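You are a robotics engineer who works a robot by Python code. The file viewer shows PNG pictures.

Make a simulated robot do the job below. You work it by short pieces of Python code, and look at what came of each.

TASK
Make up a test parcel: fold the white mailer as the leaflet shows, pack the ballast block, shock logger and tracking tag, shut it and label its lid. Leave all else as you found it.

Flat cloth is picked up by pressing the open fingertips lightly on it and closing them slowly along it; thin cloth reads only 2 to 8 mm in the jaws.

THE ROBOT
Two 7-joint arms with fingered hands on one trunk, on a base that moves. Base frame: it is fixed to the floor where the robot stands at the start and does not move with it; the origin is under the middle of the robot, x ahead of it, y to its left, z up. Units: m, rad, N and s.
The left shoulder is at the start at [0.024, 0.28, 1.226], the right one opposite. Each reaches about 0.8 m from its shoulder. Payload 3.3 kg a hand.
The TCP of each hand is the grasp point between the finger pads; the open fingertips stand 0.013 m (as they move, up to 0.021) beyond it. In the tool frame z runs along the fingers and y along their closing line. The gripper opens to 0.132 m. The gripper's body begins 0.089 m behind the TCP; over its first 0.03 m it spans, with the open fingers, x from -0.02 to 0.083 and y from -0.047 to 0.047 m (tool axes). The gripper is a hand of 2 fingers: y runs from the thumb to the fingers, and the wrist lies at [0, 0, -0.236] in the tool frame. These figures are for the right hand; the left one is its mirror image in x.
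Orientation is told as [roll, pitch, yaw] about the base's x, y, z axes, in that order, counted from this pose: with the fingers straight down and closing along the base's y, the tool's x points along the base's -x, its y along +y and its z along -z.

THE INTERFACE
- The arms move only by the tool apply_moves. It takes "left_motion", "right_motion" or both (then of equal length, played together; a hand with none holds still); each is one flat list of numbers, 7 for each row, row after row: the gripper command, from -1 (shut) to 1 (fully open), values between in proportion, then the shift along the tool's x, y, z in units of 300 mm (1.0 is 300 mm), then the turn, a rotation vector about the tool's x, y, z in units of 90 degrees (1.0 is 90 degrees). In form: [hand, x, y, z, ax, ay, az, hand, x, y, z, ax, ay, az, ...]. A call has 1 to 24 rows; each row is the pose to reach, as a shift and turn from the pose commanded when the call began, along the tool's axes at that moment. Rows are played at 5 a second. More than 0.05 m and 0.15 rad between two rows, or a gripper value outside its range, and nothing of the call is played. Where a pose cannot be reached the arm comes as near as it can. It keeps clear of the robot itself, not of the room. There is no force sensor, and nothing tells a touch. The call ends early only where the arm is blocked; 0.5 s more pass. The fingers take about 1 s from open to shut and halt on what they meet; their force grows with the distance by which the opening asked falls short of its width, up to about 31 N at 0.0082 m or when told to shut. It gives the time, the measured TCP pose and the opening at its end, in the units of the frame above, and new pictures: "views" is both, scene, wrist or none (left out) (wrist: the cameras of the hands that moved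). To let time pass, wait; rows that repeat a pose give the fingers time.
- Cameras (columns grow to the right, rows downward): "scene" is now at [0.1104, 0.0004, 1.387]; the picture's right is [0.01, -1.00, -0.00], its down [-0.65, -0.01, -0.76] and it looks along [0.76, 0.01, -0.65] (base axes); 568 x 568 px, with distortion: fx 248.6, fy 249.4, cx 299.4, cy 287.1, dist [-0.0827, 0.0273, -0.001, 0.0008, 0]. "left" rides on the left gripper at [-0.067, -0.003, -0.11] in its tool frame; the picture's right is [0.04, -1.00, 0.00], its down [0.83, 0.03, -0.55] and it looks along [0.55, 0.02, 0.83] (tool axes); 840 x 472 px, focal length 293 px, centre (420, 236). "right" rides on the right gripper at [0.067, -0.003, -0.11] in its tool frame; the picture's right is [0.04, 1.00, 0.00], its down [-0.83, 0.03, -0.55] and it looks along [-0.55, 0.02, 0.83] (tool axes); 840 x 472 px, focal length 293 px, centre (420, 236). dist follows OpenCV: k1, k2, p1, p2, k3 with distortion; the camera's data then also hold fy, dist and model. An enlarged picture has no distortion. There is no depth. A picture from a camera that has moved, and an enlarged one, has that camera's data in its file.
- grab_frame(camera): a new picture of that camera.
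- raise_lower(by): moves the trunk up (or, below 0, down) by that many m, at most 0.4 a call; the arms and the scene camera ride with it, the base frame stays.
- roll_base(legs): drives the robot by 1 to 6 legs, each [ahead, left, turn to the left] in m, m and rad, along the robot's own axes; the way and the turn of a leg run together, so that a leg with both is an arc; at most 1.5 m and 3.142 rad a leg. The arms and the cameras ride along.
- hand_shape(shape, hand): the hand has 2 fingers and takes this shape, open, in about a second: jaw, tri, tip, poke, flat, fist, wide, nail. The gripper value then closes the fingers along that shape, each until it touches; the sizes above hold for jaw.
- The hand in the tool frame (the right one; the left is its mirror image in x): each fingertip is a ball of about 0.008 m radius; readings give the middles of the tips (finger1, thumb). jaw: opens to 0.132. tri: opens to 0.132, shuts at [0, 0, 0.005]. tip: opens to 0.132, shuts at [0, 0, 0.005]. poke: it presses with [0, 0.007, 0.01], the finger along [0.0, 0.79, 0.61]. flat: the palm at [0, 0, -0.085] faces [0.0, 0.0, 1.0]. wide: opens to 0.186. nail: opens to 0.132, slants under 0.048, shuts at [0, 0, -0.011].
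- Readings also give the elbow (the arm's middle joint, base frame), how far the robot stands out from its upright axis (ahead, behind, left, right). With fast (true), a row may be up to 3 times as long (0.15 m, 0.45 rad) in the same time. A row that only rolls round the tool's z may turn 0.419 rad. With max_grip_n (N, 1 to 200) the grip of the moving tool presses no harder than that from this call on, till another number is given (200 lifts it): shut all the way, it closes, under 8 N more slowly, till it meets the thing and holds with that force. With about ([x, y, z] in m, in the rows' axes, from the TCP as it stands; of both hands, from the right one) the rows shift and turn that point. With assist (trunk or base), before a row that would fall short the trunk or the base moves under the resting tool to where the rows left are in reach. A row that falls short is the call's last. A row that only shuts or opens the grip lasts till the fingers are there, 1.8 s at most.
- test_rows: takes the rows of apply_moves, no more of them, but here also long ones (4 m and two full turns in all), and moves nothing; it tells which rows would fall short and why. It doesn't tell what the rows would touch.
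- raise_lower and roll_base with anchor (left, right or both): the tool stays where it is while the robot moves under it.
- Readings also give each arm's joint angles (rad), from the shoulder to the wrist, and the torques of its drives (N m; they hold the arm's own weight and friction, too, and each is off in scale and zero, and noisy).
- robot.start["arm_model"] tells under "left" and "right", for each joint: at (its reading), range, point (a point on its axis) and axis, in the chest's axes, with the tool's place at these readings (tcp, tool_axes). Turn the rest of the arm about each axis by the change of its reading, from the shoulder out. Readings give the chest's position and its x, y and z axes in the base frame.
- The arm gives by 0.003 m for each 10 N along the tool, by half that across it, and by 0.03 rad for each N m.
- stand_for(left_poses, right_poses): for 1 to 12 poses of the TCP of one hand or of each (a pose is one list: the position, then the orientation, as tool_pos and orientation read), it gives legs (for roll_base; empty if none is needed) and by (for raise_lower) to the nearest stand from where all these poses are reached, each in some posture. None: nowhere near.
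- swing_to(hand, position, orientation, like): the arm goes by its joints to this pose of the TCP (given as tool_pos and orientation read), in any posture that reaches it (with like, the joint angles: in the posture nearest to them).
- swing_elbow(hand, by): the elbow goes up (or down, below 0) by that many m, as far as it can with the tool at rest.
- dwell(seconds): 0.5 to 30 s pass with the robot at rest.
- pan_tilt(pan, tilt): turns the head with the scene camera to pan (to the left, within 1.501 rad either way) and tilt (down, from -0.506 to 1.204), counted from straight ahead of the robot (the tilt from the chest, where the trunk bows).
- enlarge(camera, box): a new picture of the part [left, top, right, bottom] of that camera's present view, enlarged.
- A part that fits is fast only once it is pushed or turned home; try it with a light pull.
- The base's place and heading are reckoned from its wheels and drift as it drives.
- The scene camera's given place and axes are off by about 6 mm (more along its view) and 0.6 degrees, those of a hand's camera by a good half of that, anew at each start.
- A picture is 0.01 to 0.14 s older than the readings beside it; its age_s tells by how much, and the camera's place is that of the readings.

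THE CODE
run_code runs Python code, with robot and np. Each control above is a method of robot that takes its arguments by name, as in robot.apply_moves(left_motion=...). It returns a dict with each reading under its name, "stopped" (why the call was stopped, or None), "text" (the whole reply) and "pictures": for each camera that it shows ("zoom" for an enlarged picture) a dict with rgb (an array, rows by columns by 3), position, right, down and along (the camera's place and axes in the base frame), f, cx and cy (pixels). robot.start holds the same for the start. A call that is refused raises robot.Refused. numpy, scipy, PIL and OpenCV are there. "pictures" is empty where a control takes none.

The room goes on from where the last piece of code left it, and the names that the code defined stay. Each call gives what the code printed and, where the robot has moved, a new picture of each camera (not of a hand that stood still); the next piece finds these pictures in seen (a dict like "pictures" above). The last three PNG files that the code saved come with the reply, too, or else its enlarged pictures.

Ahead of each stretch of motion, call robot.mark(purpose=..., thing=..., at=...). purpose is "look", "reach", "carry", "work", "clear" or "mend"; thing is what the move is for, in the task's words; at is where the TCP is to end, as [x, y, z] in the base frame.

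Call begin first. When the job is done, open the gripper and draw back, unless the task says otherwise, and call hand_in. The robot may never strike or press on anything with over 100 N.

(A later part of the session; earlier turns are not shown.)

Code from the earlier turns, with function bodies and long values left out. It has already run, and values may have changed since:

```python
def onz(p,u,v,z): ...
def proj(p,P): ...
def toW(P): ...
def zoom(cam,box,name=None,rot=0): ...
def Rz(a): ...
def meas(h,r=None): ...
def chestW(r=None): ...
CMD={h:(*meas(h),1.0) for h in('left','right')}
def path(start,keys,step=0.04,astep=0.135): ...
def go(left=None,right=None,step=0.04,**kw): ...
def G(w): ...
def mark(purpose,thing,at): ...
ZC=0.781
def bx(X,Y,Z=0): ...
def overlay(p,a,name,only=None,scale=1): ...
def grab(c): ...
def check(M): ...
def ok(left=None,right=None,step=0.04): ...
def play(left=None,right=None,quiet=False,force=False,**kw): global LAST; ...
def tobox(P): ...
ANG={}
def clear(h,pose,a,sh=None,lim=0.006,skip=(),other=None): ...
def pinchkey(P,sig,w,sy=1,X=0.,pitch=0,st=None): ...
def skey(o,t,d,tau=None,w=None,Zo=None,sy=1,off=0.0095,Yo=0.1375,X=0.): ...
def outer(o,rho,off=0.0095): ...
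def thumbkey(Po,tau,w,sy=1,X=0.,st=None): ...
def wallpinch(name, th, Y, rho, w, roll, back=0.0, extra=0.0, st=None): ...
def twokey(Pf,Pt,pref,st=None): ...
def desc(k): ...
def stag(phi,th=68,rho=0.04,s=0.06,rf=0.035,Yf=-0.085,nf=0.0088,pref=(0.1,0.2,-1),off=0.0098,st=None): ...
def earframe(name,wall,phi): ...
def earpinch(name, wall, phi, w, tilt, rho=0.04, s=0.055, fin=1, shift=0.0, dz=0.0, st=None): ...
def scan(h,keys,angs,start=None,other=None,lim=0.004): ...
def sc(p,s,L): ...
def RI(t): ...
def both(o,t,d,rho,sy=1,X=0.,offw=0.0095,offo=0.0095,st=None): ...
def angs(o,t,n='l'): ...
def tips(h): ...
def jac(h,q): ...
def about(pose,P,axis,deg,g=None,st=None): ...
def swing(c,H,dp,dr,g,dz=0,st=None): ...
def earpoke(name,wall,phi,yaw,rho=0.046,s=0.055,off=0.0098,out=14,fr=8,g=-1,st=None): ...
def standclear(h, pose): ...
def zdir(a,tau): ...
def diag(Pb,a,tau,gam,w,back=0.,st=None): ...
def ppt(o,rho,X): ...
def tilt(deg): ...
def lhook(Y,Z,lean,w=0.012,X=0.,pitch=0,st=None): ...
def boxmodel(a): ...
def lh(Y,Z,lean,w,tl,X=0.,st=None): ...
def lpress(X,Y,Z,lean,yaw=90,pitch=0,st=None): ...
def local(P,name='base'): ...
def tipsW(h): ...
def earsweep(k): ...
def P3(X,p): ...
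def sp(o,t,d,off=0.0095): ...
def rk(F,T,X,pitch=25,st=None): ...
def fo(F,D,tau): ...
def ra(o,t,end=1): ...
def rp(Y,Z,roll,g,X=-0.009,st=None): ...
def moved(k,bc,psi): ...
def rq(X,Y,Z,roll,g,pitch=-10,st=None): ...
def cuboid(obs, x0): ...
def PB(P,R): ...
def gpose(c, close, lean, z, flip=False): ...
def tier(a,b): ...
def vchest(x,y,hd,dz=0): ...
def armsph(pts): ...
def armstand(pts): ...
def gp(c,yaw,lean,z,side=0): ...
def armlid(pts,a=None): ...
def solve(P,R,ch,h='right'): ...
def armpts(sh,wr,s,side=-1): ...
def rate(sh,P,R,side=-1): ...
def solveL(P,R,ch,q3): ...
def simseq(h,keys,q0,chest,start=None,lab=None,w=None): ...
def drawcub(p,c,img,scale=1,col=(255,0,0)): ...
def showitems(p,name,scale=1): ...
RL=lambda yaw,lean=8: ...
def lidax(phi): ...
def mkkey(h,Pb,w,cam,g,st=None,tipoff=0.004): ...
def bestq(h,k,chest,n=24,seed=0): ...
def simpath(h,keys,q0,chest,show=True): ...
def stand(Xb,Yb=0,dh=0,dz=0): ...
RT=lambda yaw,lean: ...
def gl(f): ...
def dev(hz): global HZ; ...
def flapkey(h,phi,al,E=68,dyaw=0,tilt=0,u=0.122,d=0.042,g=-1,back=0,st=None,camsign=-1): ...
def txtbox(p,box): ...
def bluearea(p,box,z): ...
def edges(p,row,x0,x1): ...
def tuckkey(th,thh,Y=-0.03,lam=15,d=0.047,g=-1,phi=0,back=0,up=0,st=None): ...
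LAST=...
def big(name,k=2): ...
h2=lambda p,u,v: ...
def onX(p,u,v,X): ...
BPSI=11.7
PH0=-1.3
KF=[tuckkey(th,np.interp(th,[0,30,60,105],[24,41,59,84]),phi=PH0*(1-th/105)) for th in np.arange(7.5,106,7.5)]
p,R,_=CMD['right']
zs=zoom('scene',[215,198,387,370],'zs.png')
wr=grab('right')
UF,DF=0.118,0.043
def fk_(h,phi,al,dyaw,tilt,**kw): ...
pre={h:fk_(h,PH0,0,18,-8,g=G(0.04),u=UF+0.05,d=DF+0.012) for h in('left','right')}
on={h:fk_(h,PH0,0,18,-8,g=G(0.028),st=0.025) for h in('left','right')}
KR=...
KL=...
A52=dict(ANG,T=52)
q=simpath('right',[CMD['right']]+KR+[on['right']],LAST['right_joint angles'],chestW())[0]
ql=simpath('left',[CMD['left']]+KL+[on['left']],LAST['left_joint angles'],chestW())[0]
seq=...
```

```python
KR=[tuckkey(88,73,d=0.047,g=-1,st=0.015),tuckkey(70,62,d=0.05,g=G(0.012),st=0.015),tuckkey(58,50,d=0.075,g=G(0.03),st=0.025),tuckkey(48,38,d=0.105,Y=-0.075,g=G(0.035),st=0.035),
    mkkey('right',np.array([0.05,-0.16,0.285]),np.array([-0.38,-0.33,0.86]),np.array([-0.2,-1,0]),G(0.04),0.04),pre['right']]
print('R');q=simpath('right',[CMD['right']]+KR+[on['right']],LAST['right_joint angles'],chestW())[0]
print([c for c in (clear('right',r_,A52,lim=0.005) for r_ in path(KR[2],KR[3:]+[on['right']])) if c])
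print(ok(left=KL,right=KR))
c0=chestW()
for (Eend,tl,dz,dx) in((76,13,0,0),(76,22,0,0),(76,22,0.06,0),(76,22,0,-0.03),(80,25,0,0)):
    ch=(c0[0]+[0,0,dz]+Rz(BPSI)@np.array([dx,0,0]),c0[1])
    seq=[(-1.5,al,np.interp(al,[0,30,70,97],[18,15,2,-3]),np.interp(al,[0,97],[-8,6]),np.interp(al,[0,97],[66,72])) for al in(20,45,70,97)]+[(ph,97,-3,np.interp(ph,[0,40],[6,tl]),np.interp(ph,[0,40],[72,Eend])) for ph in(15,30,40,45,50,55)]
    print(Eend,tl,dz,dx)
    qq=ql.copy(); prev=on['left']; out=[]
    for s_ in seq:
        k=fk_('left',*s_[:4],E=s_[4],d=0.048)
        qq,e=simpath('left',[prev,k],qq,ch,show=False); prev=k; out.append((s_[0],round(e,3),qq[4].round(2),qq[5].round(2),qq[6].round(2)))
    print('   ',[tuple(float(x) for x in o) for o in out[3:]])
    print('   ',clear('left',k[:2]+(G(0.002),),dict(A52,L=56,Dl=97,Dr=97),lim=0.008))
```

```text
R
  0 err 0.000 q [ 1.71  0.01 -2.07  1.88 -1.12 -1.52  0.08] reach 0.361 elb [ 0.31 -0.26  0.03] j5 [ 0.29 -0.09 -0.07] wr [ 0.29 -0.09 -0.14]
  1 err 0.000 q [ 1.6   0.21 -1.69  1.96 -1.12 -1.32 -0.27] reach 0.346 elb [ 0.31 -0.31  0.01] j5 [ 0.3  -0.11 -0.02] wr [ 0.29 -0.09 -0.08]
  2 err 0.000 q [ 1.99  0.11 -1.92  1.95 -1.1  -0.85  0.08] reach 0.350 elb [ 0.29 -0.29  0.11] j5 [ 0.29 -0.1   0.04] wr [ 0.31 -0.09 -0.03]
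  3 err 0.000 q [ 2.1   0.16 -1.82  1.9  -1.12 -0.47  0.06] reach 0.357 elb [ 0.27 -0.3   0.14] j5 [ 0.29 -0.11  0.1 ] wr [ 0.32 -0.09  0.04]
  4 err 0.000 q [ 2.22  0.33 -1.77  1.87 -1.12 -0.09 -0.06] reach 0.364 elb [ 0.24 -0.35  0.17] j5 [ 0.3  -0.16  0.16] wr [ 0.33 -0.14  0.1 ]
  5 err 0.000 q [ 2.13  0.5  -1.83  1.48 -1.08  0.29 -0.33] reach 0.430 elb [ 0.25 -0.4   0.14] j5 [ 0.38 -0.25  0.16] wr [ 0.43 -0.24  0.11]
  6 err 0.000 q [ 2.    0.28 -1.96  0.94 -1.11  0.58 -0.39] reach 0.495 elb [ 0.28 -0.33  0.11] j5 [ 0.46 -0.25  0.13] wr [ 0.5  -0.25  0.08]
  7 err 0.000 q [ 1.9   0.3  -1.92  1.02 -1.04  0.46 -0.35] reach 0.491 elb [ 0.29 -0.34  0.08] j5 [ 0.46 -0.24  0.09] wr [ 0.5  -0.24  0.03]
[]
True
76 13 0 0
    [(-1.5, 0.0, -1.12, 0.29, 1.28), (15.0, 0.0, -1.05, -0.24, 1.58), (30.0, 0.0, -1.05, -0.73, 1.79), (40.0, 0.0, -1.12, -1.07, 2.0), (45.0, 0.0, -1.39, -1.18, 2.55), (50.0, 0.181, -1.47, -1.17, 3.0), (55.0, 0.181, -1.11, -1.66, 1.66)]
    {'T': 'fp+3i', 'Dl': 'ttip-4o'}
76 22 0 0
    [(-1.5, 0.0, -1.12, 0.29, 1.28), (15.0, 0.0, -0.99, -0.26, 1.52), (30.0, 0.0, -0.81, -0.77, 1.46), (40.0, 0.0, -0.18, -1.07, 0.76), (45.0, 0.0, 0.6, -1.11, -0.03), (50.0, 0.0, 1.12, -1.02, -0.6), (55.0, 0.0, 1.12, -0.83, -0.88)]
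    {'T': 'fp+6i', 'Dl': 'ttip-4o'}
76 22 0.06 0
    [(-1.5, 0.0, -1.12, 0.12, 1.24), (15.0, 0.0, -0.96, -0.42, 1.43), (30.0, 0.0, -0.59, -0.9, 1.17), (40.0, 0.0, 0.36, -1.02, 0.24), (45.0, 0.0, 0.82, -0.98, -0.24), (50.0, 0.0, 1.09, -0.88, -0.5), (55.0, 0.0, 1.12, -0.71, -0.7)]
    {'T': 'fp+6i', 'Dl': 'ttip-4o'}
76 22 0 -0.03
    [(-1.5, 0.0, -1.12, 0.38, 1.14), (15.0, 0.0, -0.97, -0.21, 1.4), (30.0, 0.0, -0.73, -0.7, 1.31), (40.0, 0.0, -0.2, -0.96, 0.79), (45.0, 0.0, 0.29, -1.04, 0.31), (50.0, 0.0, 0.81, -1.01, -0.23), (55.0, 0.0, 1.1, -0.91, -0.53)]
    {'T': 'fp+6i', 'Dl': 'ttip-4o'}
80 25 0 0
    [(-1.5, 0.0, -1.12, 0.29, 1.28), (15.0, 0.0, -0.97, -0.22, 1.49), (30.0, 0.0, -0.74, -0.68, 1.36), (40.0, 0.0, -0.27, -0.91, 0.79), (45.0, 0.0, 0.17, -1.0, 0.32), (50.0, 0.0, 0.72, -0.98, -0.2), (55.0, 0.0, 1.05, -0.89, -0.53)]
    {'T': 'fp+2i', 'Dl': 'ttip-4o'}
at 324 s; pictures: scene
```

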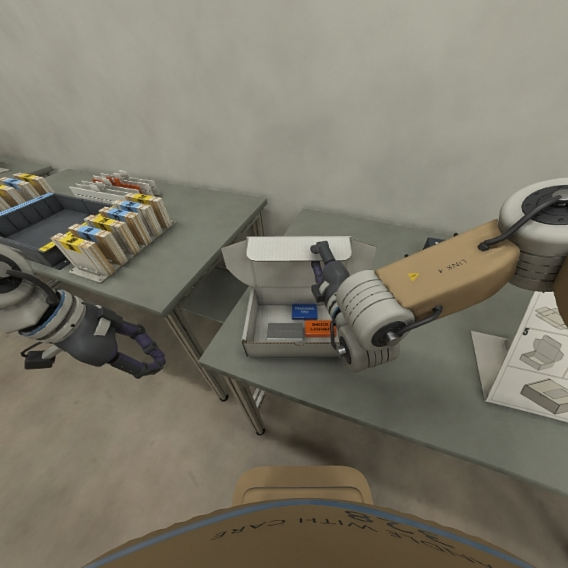

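```python
DF=0.046; UF=0.116
pre={h:fk_(h,PH0,0,18,-8,g=G(0.04),u=UF+0.05,d=DF+0.012) for h in('left','right')}
KR[-1]=pre['right']; KL[-1]=pre['left']
mark('reach','dust flaps of the mailer',on['right'][0])
r=go(left=KL,right=KR)
print(tips('left'),tips('right'))
zs=zoom('scene',[205,188,397,380],'zs.png'); overlay(zs,dict(ANG,T=52),'ov.png',only=['L','T','Dl','Dr','F'],scale=2)
wr=grab('right'); wl=grab('left')
overlay(wr,dict(ANG,T=52),'or.png',only=['L','T','Dr','Rr'],scale=2); overlay(wl,dict(ANG,T=52),'ol.png',only=['L','T','Dl','Rl'],scale=2)
```

```text
left pos [0.4851 0.3104 1.0238] err [ 3.5 -0.8  1.7] rot [-0.  -0.1 -0. ] w 0.0404 q [ 1.95  0.28 -1.79  0.87 -1.26  0.48 -0.53] tau [15.9  0.8  3.8 -2.6  0.7  0.1 -0.3]
right pos [ 0.5519 -0.0268  1.0217] err [-0.3  2.5 -0.4] rot [ 0.1  0.1 -0.1] w 0.0385 q [ 1.95  0.31 -1.77  0.94 -1.26  0.44 -0.47] tau [14.1 -0.5  4.3 -1.1  0.7 -0.  -0.3]
t 328.4  
[array([0.0652, 0.1603, 0.2355]), array([0.1185, 0.1813, 0.2421])] [array([ 0.0636, -0.1596,  0.2325]), array([ 0.1153, -0.179 ,  0.2387])]
at 328 s; pictures: scene, right, left, ov.png, or.png, ol.png
```

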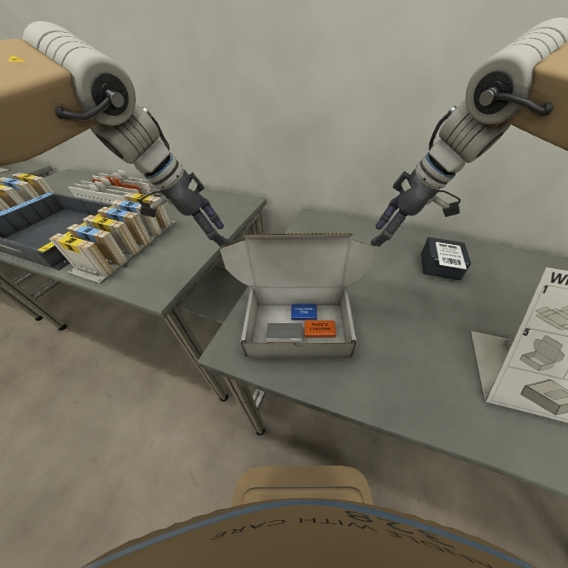

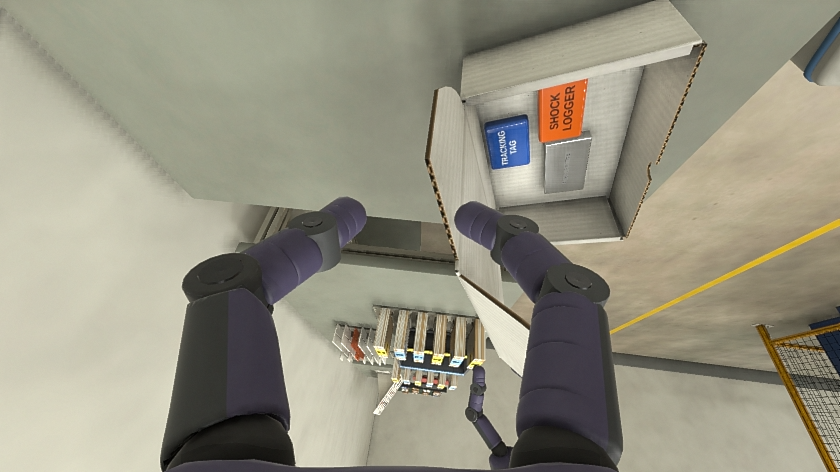

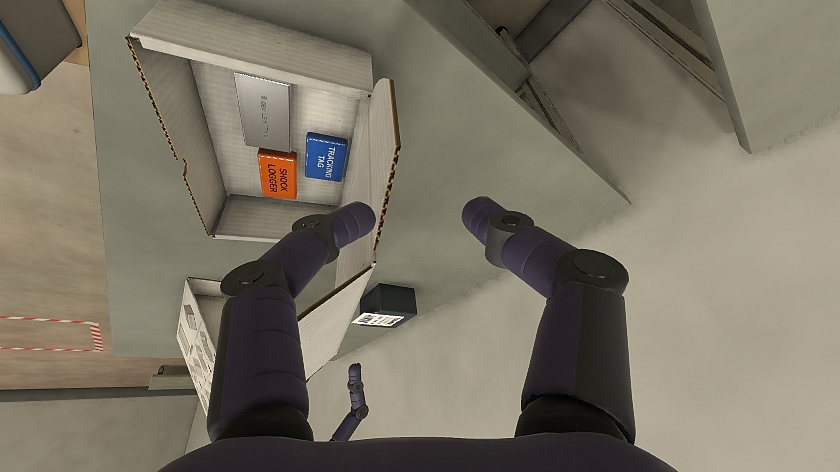

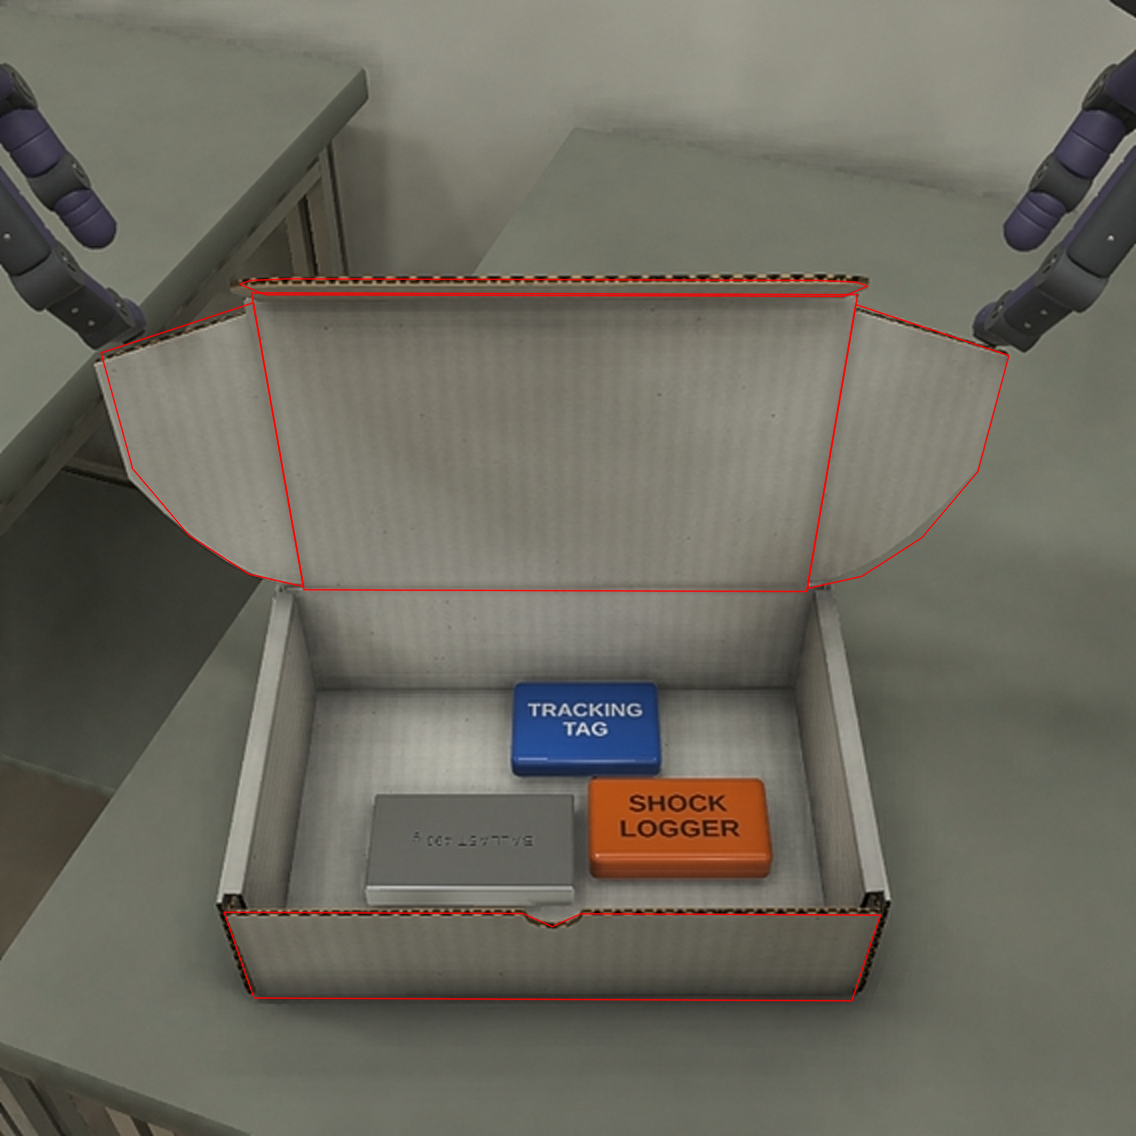

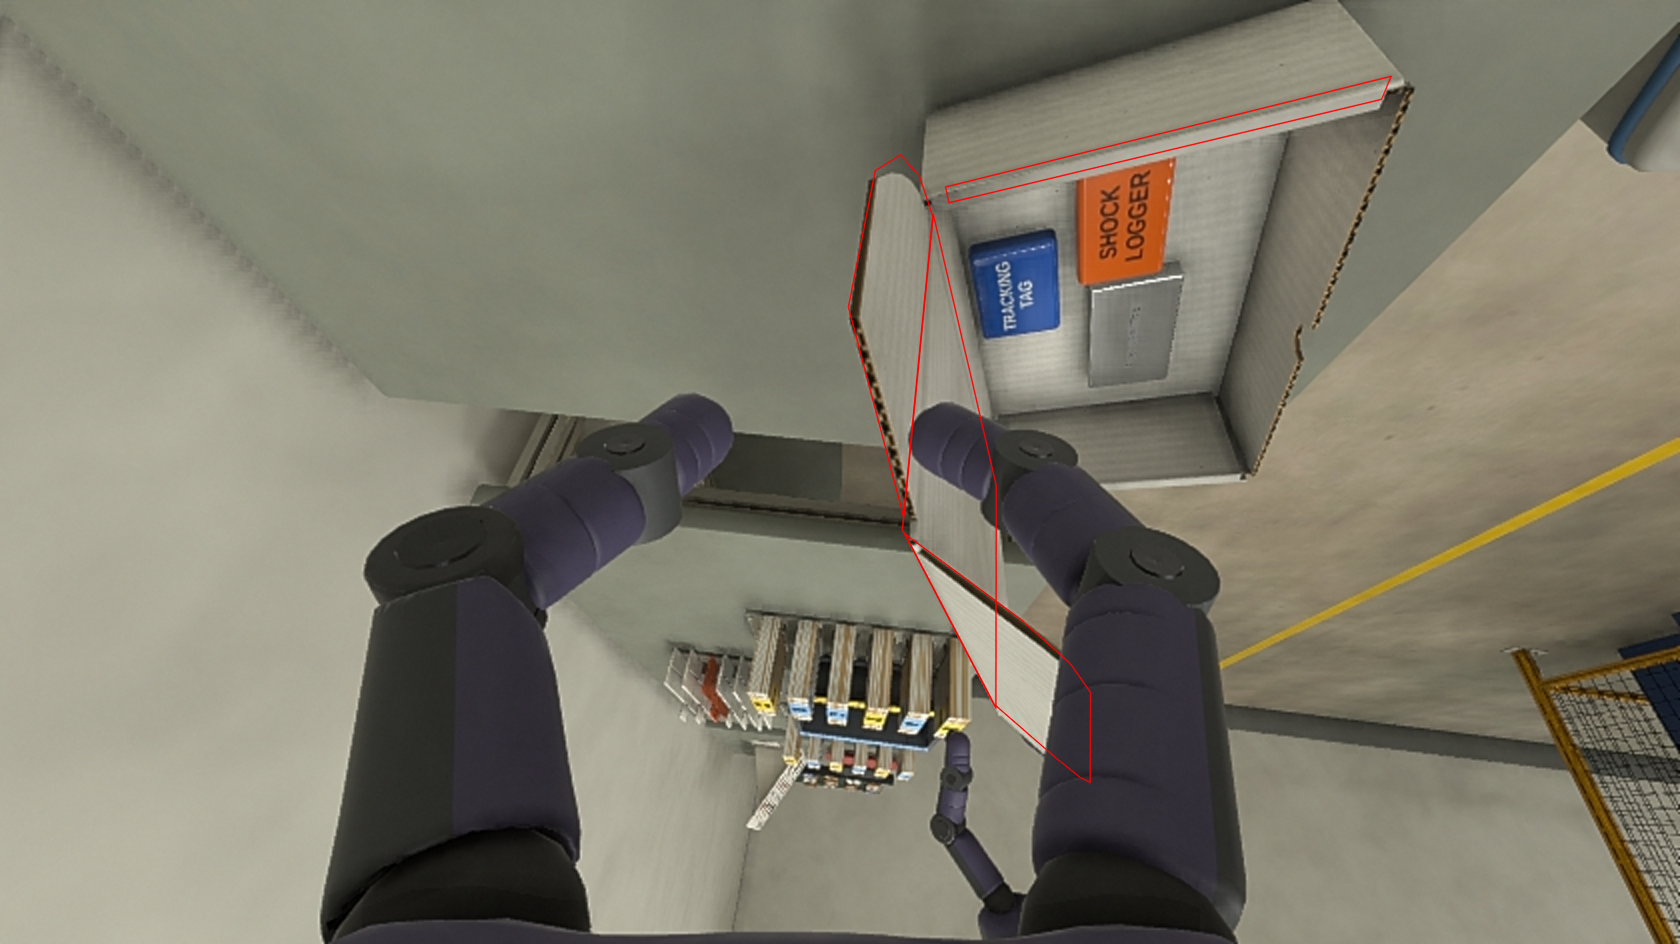

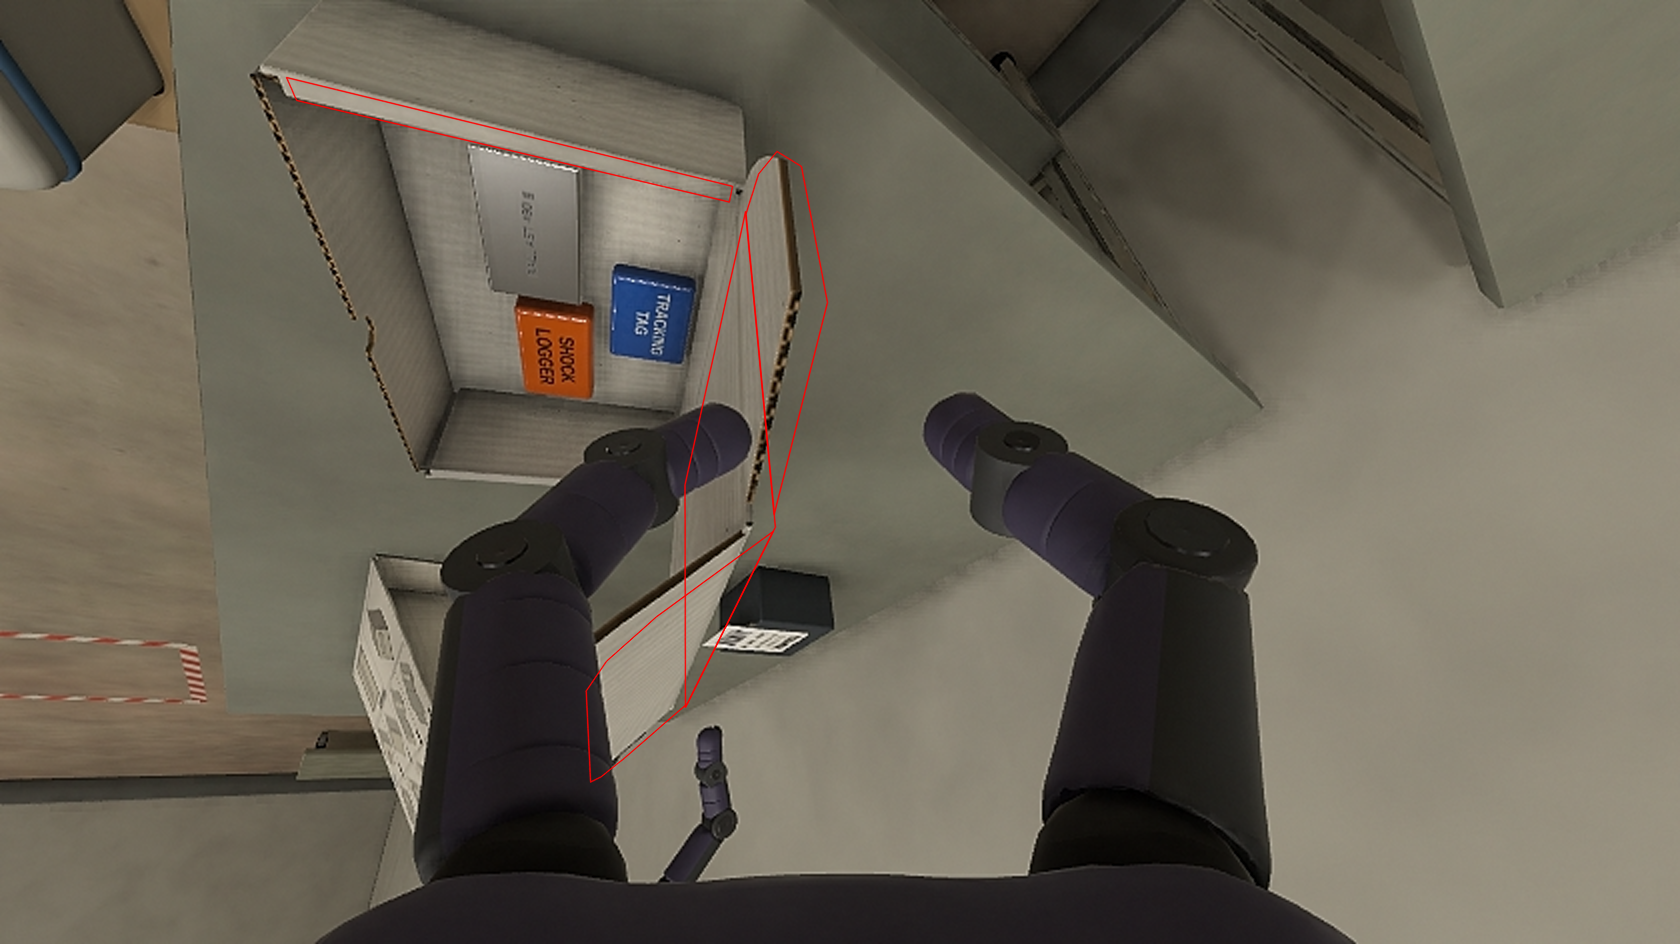

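```python
for h,p_,obs_,cor in(('right',wr,[(946,440),(696,430)],(853,320)),('left',wl,[(714,441),(960,429)],(797,294))):
    pr=np.array([proj(p_,t)*2+0.5 for t in tipsW(h)]); off=np.mean(obs_,0)-pr.mean(0)
    c=np.array(cor)-off
    print(h,pr.round(0).tolist(),off.round(1),tobox(onz(*h2(p_,*c),ZC+0.205)).round(4),tobox(onz(*h2(p_,*cor),ZC+0.205)).round(4))
def foldseq(ph0=0.0,alE=97,Eend=76,tl=22,phE=50):
    S=[(ph0-1.5*al/alE,al,np.interp(al,[0,30,70,97],[18,15,2,-3]),np.interp(al,[0,97],[-8,6]),np.interp(al,[0,97],[66,72])) for al in np.linspace(0,alE,14)[1:]]
    P_=[(ph,alE,-3,np.interp(ph,[0,36],[6,tl]),np.interp(ph,[0,36],[72,Eend])) for ph in np.linspace(2,phE,13)]
    return S,P_
S_,P_=foldseq()
on={h:fk_(h,0,0,18,-8,g=G(0.028),st=0.025) for h in('left','right')}
KK={h:[on[h]]+[fk_(h,*s_[:4],E=s_[4]) for s_ in S_+P_] for h in('left','right')}
print(ok(left=KK['left'],right=KK['right']))
for h in('right',):
    simpath(h,[KK[h][i] for i in(0,4,8,13,17,20,22,24,26)],LAST[h+'_joint angles'],chestW())
```

```text
right [[957.0, 444.0], [717.0, 439.0]] [-16.   -6.3] [ 0.083  -0.1749  0.205 ] [ 0.0863 -0.1778  0.205 ]
left [[725.0, 449.0], [979.0, 442.0]] [-15.3 -10.4] [0.083  0.1806 0.205 ] [0.0786 0.1828 0.205 ]
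TEST 29 rows: ["left hand would fall short: row 23 (row 23: the arm can't take that pose from this posture; short by 0.005 m and 0.035 rad; another posture of the arm reaches the last pose; with assist the robot looks for a place from which the rows are in reach)", "right hand would fall short: row 23 (row 23: the arm can't take that pose from this posture; short by 0.006 m and 0.052 rad; another posture of the arm reaches the last pose; with assist the robot looks for a place from which the rows are in reach)"]
False
  0 err 0.000 q [ 1.85  0.35 -1.78  1.08 -1.12  0.33 -0.38] reach 0.481 elb [ 0.29 -0.35  0.07] j5 [ 0.46 -0.25  0.09] wr [ 0.49 -0.24  0.03]
  1 err 0.000 q [ 1.93  0.35 -1.85  1.32 -1.12  0.2   0.27] reach 0.452 elb [ 0.28 -0.35  0.09] j5 [ 0.42 -0.21  0.09] wr [ 0.46 -0.2   0.03]
  2 err 0.000 q [ 1.99  0.26 -1.93  1.37 -1.12  0.21  0.73] reach 0.446 elb [ 0.28 -0.33  0.11] j5 [ 0.41 -0.18  0.1 ] wr [ 0.45 -0.17  0.04]
  3 err 0.000 q [ 2.04  0.09 -2.01  1.29 -1.12  0.28  1.3 ] reach 0.456 elb [ 0.28 -0.28  0.12] j5 [ 0.4  -0.13  0.1 ] wr [ 0.44 -0.13  0.04]
  4 err 0.000 q [ 2.01  0.33 -1.96  1.85 -0.99 -0.23  1.53] reach 0.370 elb [ 0.28 -0.35  0.11] j5 [ 0.34 -0.17  0.06] wr [ 0.36 -0.15 -0.01]
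  5 err 0.000 q [ 1.92  0.43 -2.02  2.11 -0.86 -0.64  1.51] reach 0.320 elb [ 0.28 -0.38  0.09] j5 [ 0.3  -0.19  0.01] wr [ 0.31 -0.17 -0.06]
  6 err 0.000 q [ 1.79  0.52 -2.06  2.21 -0.64 -0.91  1.26] reach 0.301 elb [ 0.28 -0.4   0.05] j5 [ 0.29 -0.22 -0.04] wr [ 0.28 -0.19 -0.1 ]
  7 err 0.000 q [ 1.61  0.6  -2.22  2.24  0.1  -1.13  0.53] reach 0.295 elb [ 0.27 -0.43 -0.01] j5 [ 0.27 -0.26 -0.11] wr [ 0.26 -0.19 -0.14]
  8 err 0.000 q [ 1.08  0.6  -2.07  2.18  1.12 -1.01 -0.69] reach 0.304 elb [ 0.23 -0.42 -0.13] j5 [ 0.21 -0.24 -0.21] wr [ 0.24 -0.19 -0.18]
at 328 s; pictures: scene
```

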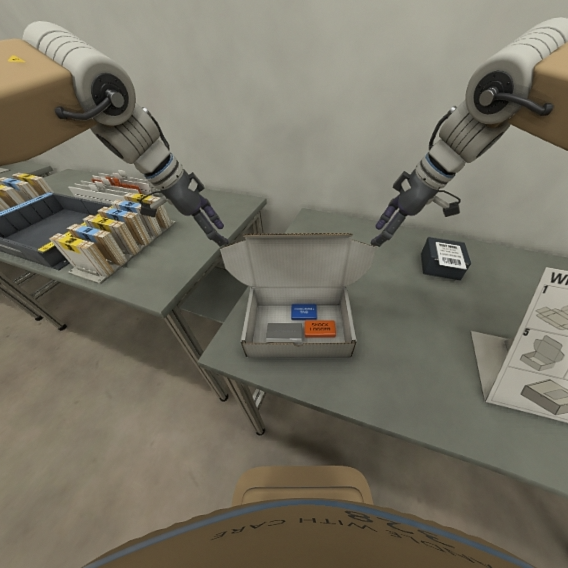

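```python
BC=bx(0,0.0025)[:2]
on={h:fk_(h,0.5,0,18,-8,g=G(0.028),st=0.025) for h in('left','right')}
for Eend,tl,phE in((76,22,52),(76,26,52),(79,24,52),(72,8,52),(79,28,52)):
    S_,_=foldseq(0.5,97,Eend,tl,phE)
    P_=[(ph,97,-3,np.interp(ph,[0,34],[6,tl]),np.interp(ph,[0,34],[72,Eend])) for ph in np.r_[8,16,24,np.linspace(29,phE,16)]]
    rowsM={h:[on[h][:3]]+[fk_(h,*s_[:4],E=s_[4]) for s_ in [S_[i] for i in(2,5,9,12)]+P_] for h in('left','right')}
    print(Eend,tl,phE,len(rowsM['left']),check(rowsM))
```

```text
76 22 52 24 True
76 26 52 24 True
79 24 52 24 True
TEST 24 rows: ["left hand would fall short: row 18, 19, 20, 21, 22, 23, 24 (row 18: the arm would meet the robot's body; short by 0.003 m and 0.035 rad; another posture of the arm reaches the last pose; with assist the robot looks for a place from which the rows are in reach)", "right hand would fall short: row 18, 19, 20, 21, 22, 23, 24 (row 18: the arm would meet the robot's body; short by 0.005 m and 0.035 rad; another posture of the arm reaches the last pose; with assist the robot looks for a place from which the rows are in reach)"]
72 8 52 24 False
79 28 52 24 True
at 328 s; pictures: scene
```

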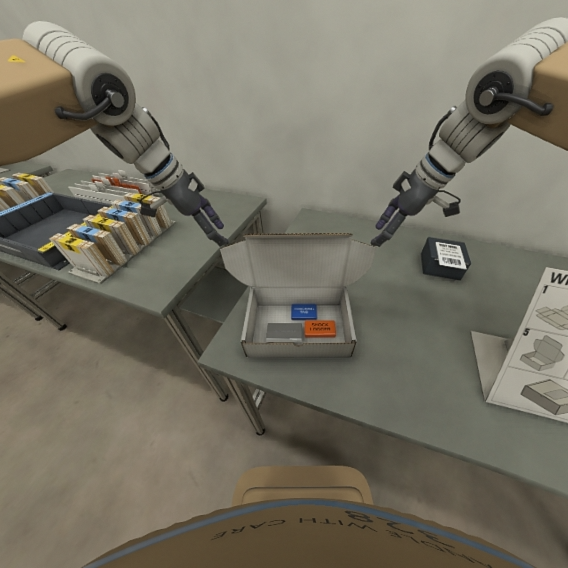

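```python
mark('reach','dust flaps of the mailer',on['right'][0])
r=go(left=[on['left']],right=[on['right']]); print(tips('left'),tips('right'))
e={h:tobox(meas(h)[0])-tobox(CMD[h][0]) for h in('left','right')}; print(e)
r=go(left=[(CMD['left'][0],CMD['left'][1],-1)],right=[(CMD['right'][0],CMD['right'][1],-1)],max_grip_n=18); print(tips('left'),tips('right'))
```

```text
left pos [0.4789 0.3013 0.9733] err [0.1 0.4 1.2] rot [-0.1  0.1 -0.1] w 0.0275 q [ 1.83  0.38 -1.7   1.09 -1.17  0.28 -0.44] tau [15.4  0.4  4.7 -2.6  0.7  0.2 -0.4]
right pos [ 0.5424 -0.0154  0.973 ] err [-2.   0.7  0.9] rot [-0.1 -0.2  0. ] w 0.0279 q [ 1.83  0.38 -1.7   1.14 -1.16  0.25 -0.38] tau [14.5 -0.8  4.8 -1.   0.7 -0.1 -0.4]
t 330.1  
[array([0.0648, 0.1533, 0.1853]), array([0.1036, 0.1676, 0.1909])] [array([ 0.0626, -0.1508,  0.1843]), array([ 0.1019, -0.1668,  0.1902])]
{'left': array([0.0002, 0.0003, 0.0012]), 'right': array([-0.0018,  0.0011,  0.0009])}
left pos [0.4785 0.3013 0.9727] err [-0.3  0.4  0.6] rot [ 0.   0.2 -0.2] w 0.0011 q [ 1.83  0.38 -1.7   1.09 -1.17  0.28 -0.44] tau [16.8  1.2  5.  -2.9  0.9 -0.2 -0.3]
right pos [ 0.543  -0.0135  0.9734] err [-1.4  2.6  1.3] rot [-0.   0.   0.2] w 0.0017 q [ 1.83  0.38 -1.7   1.13 -1.16  0.26 -0.38] tau [16.4 -0.8  5.3 -1.4  1.  -0.2 -0.4]
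t 332.5  
[array([0.0756, 0.1576, 0.1866]), array([0.0897, 0.1633, 0.1894])] [array([ 0.0753, -0.1549,  0.1877]), array([ 0.088 , -0.1604,  0.1902])]
at 333 s; pictures: scene, right, left
```

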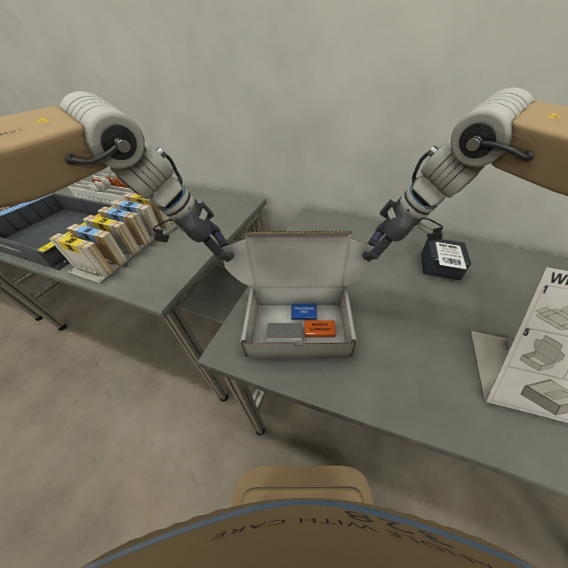

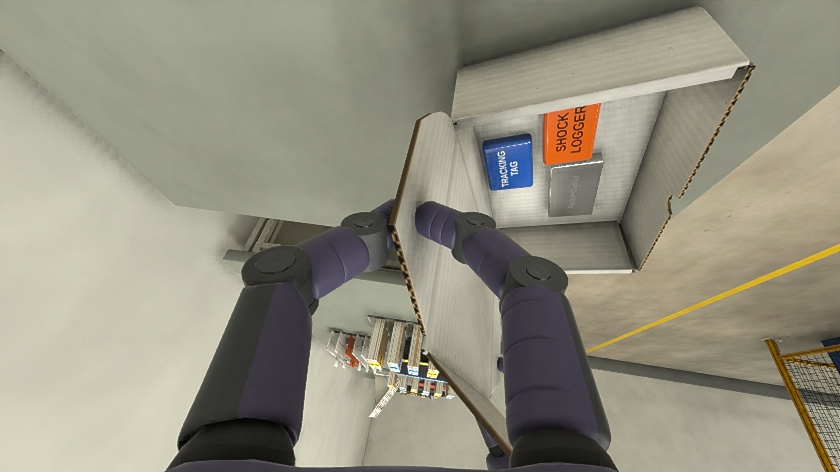

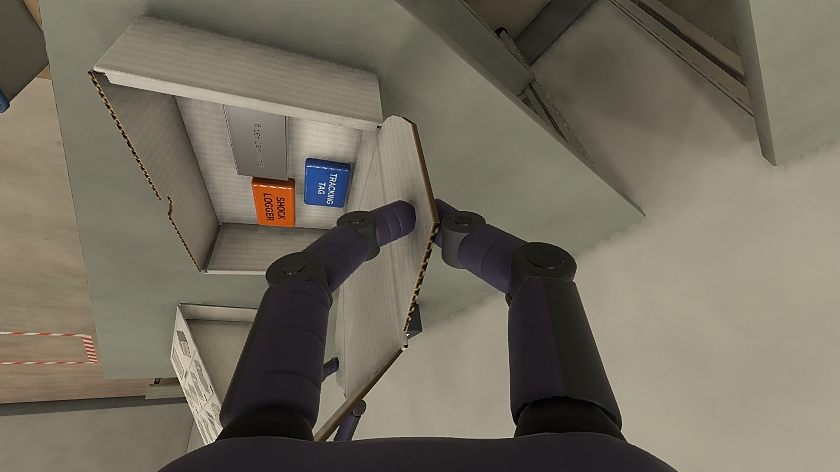

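```python
S_,_=foldseq(0.5,98,78,24,52)
KK={h:[fk_(h,*s_[:4],E=s_[4]) for s_ in S_] for h in('left','right')}
mark('work','dust flaps of the mailer',KK['right'][-1][0])
r=go(left=KK['left'],right=KK['right']); print(tips('left'),tips('right'))
A1_=dict(ANG,T=52,L=0,Dl=98,Dr=98)
zs=zoom('scene',[205,188,397,380],'zs.png'); overlay(zs,A1_,'ov.png',only=['L','T','Dl','Dr','F'],scale=2)
```

```text
left pos [0.4464 0.2404 0.9733] err [-1.5  0.5  0.2] rot [0.1 0.2 0.5] w 0.0012 q [ 1.96  0.15 -1.84  1.3  -1.26  0.14  1.26] tau [15.1  0.3  5.5 -2.9  1.2  0.3 -0.3]
right pos [0.4915 0.0268 0.9725] err [-0.4 -0.8 -0.6] rot [ 0.1 -0.1 -0.3] w 0.0017 q [ 1.98  0.12 -1.87  1.29 -1.23  0.17  1.29] tau [14.2 -0.4  6.  -1.5  1.4 -0.2 -0.3]
t 335.8  
[array([0.0403, 0.102 , 0.1888]), array([0.0384, 0.1149, 0.1886])] [array([ 0.0408, -0.101 ,  0.1885]), array([ 0.039 , -0.1145,  0.1888])]
at 336 s; pictures: scene, right, left, zs.png, ov.png
```

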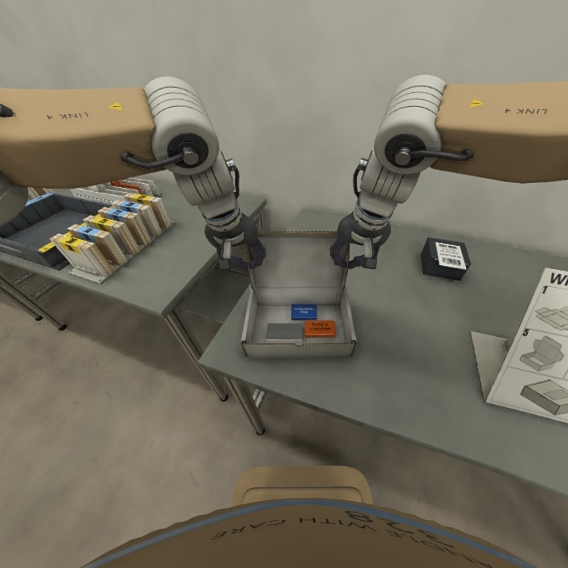

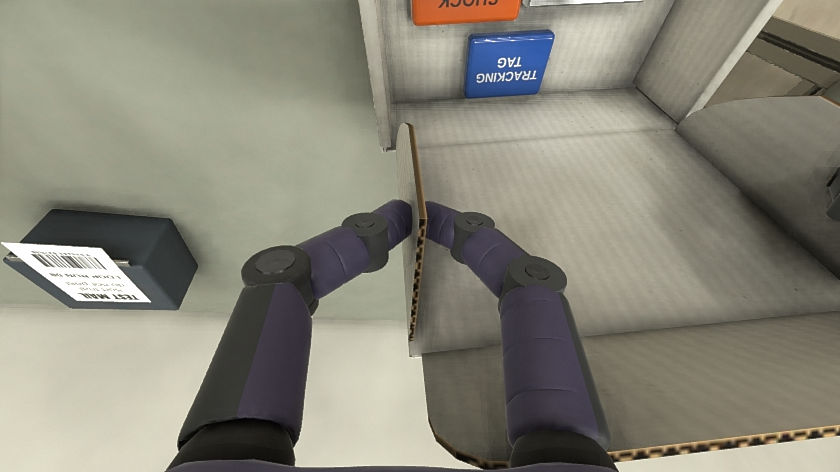

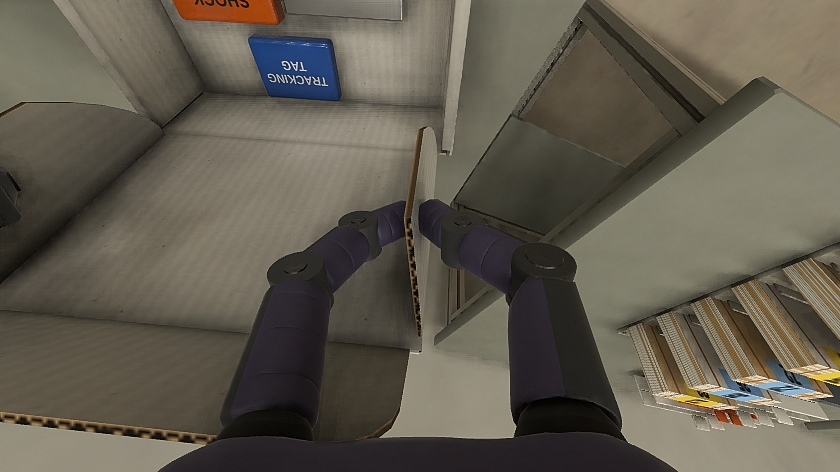

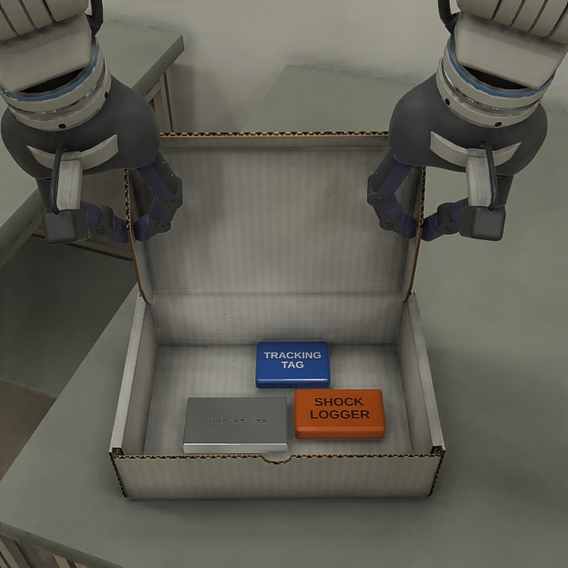

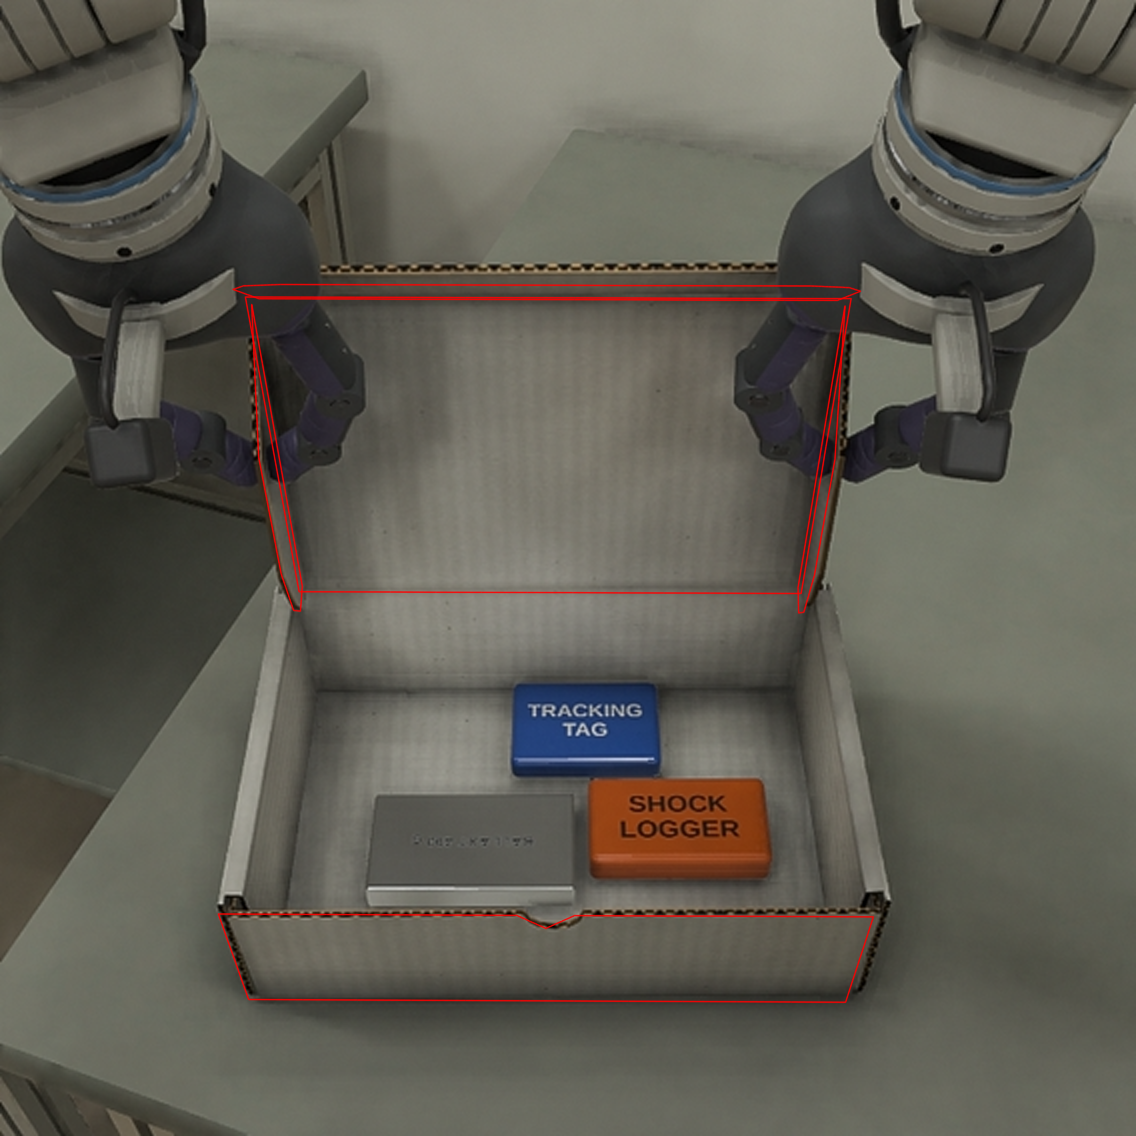

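```python
def pull(ph,Eend=76,tl=24): return (ph,98,-3,np.interp(ph,[0,34],[6,tl]),np.interp(ph,[0,34],[72,Eend]))
P_=[pull(ph) for ph in np.r_[np.linspace(3,35,9),np.linspace(37,53,9)]]
KP={h:[fk_(h,*s_[:4],E=s_[4]) for s_ in P_] for h in('left','right')}
for i in(0,4,8,17): print(P_[i][0],clear('right',KP['right'][i][:2]+(G(0.002),),dict(ANG,T=48,L=P_[i][0]+1,Dl=98,Dr=98),lim=0.012))
if ok(left=KP['left'],right=KP['right']):
    mark('work','lid of the mailer',KP['right'][-1][0])
    r=play(left=KP['left'][:9],right=KP['right'][:9]); print(tips('left'),tips('right'))
    zs=zoom('scene',[205,208,397,400],'zs.png'); overlay(zs,dict(ANG,T=48,L=36,Dl=98,Dr=98),'ov.png',only=['L','T','Dl','Dr','F'],scale=2)
    print(toW(LAST['right_elbow']))
```

```text
3.0 {'T': 'fp+12i', 'Dr': 'ttip-3o'}
19.0 {'T': 'fp+9i', 'Dr': 'ttip-3o'}
35.0 {'T': 'fp+9i', 'Dr': 'ttip-4o'}
53.0 {'T': 'fp+9i', 'Dr': 'ttip-4o'}
left pos [0.3849 0.23   0.9242] err [-2.   1.5  0.5] rot [-0.2  0.2  0.3] w 0.0018 q [ 1.6   0.7  -1.9   2.23 -0.51 -0.91  0.93] tau [ 9.9 -0.2  4.4 -0.6  0.9  0.4 -0.3]
right pos [0.4311 0.0135 0.9241] err [-0.3 -0.3  0.4] rot [-0.  -0.1 -0.2] w 0.0007 q [ 1.64  0.63 -1.94  2.22 -0.56 -0.94  1.05] tau [ 9.7 -1.8  5.5  1.3  1.3  0.  -0.4]
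t 338.0  
[array([-0.0226,  0.1017,  0.1435]), array([-0.021 ,  0.1156,  0.1405])] [array([-0.0218, -0.1004,  0.1431]), array([-0.0195, -0.1137,  0.1397])]
[ 0.318  -0.3409  1.1817]
at 338 s; pictures: scene, right, left, zs.png, ov.png
```

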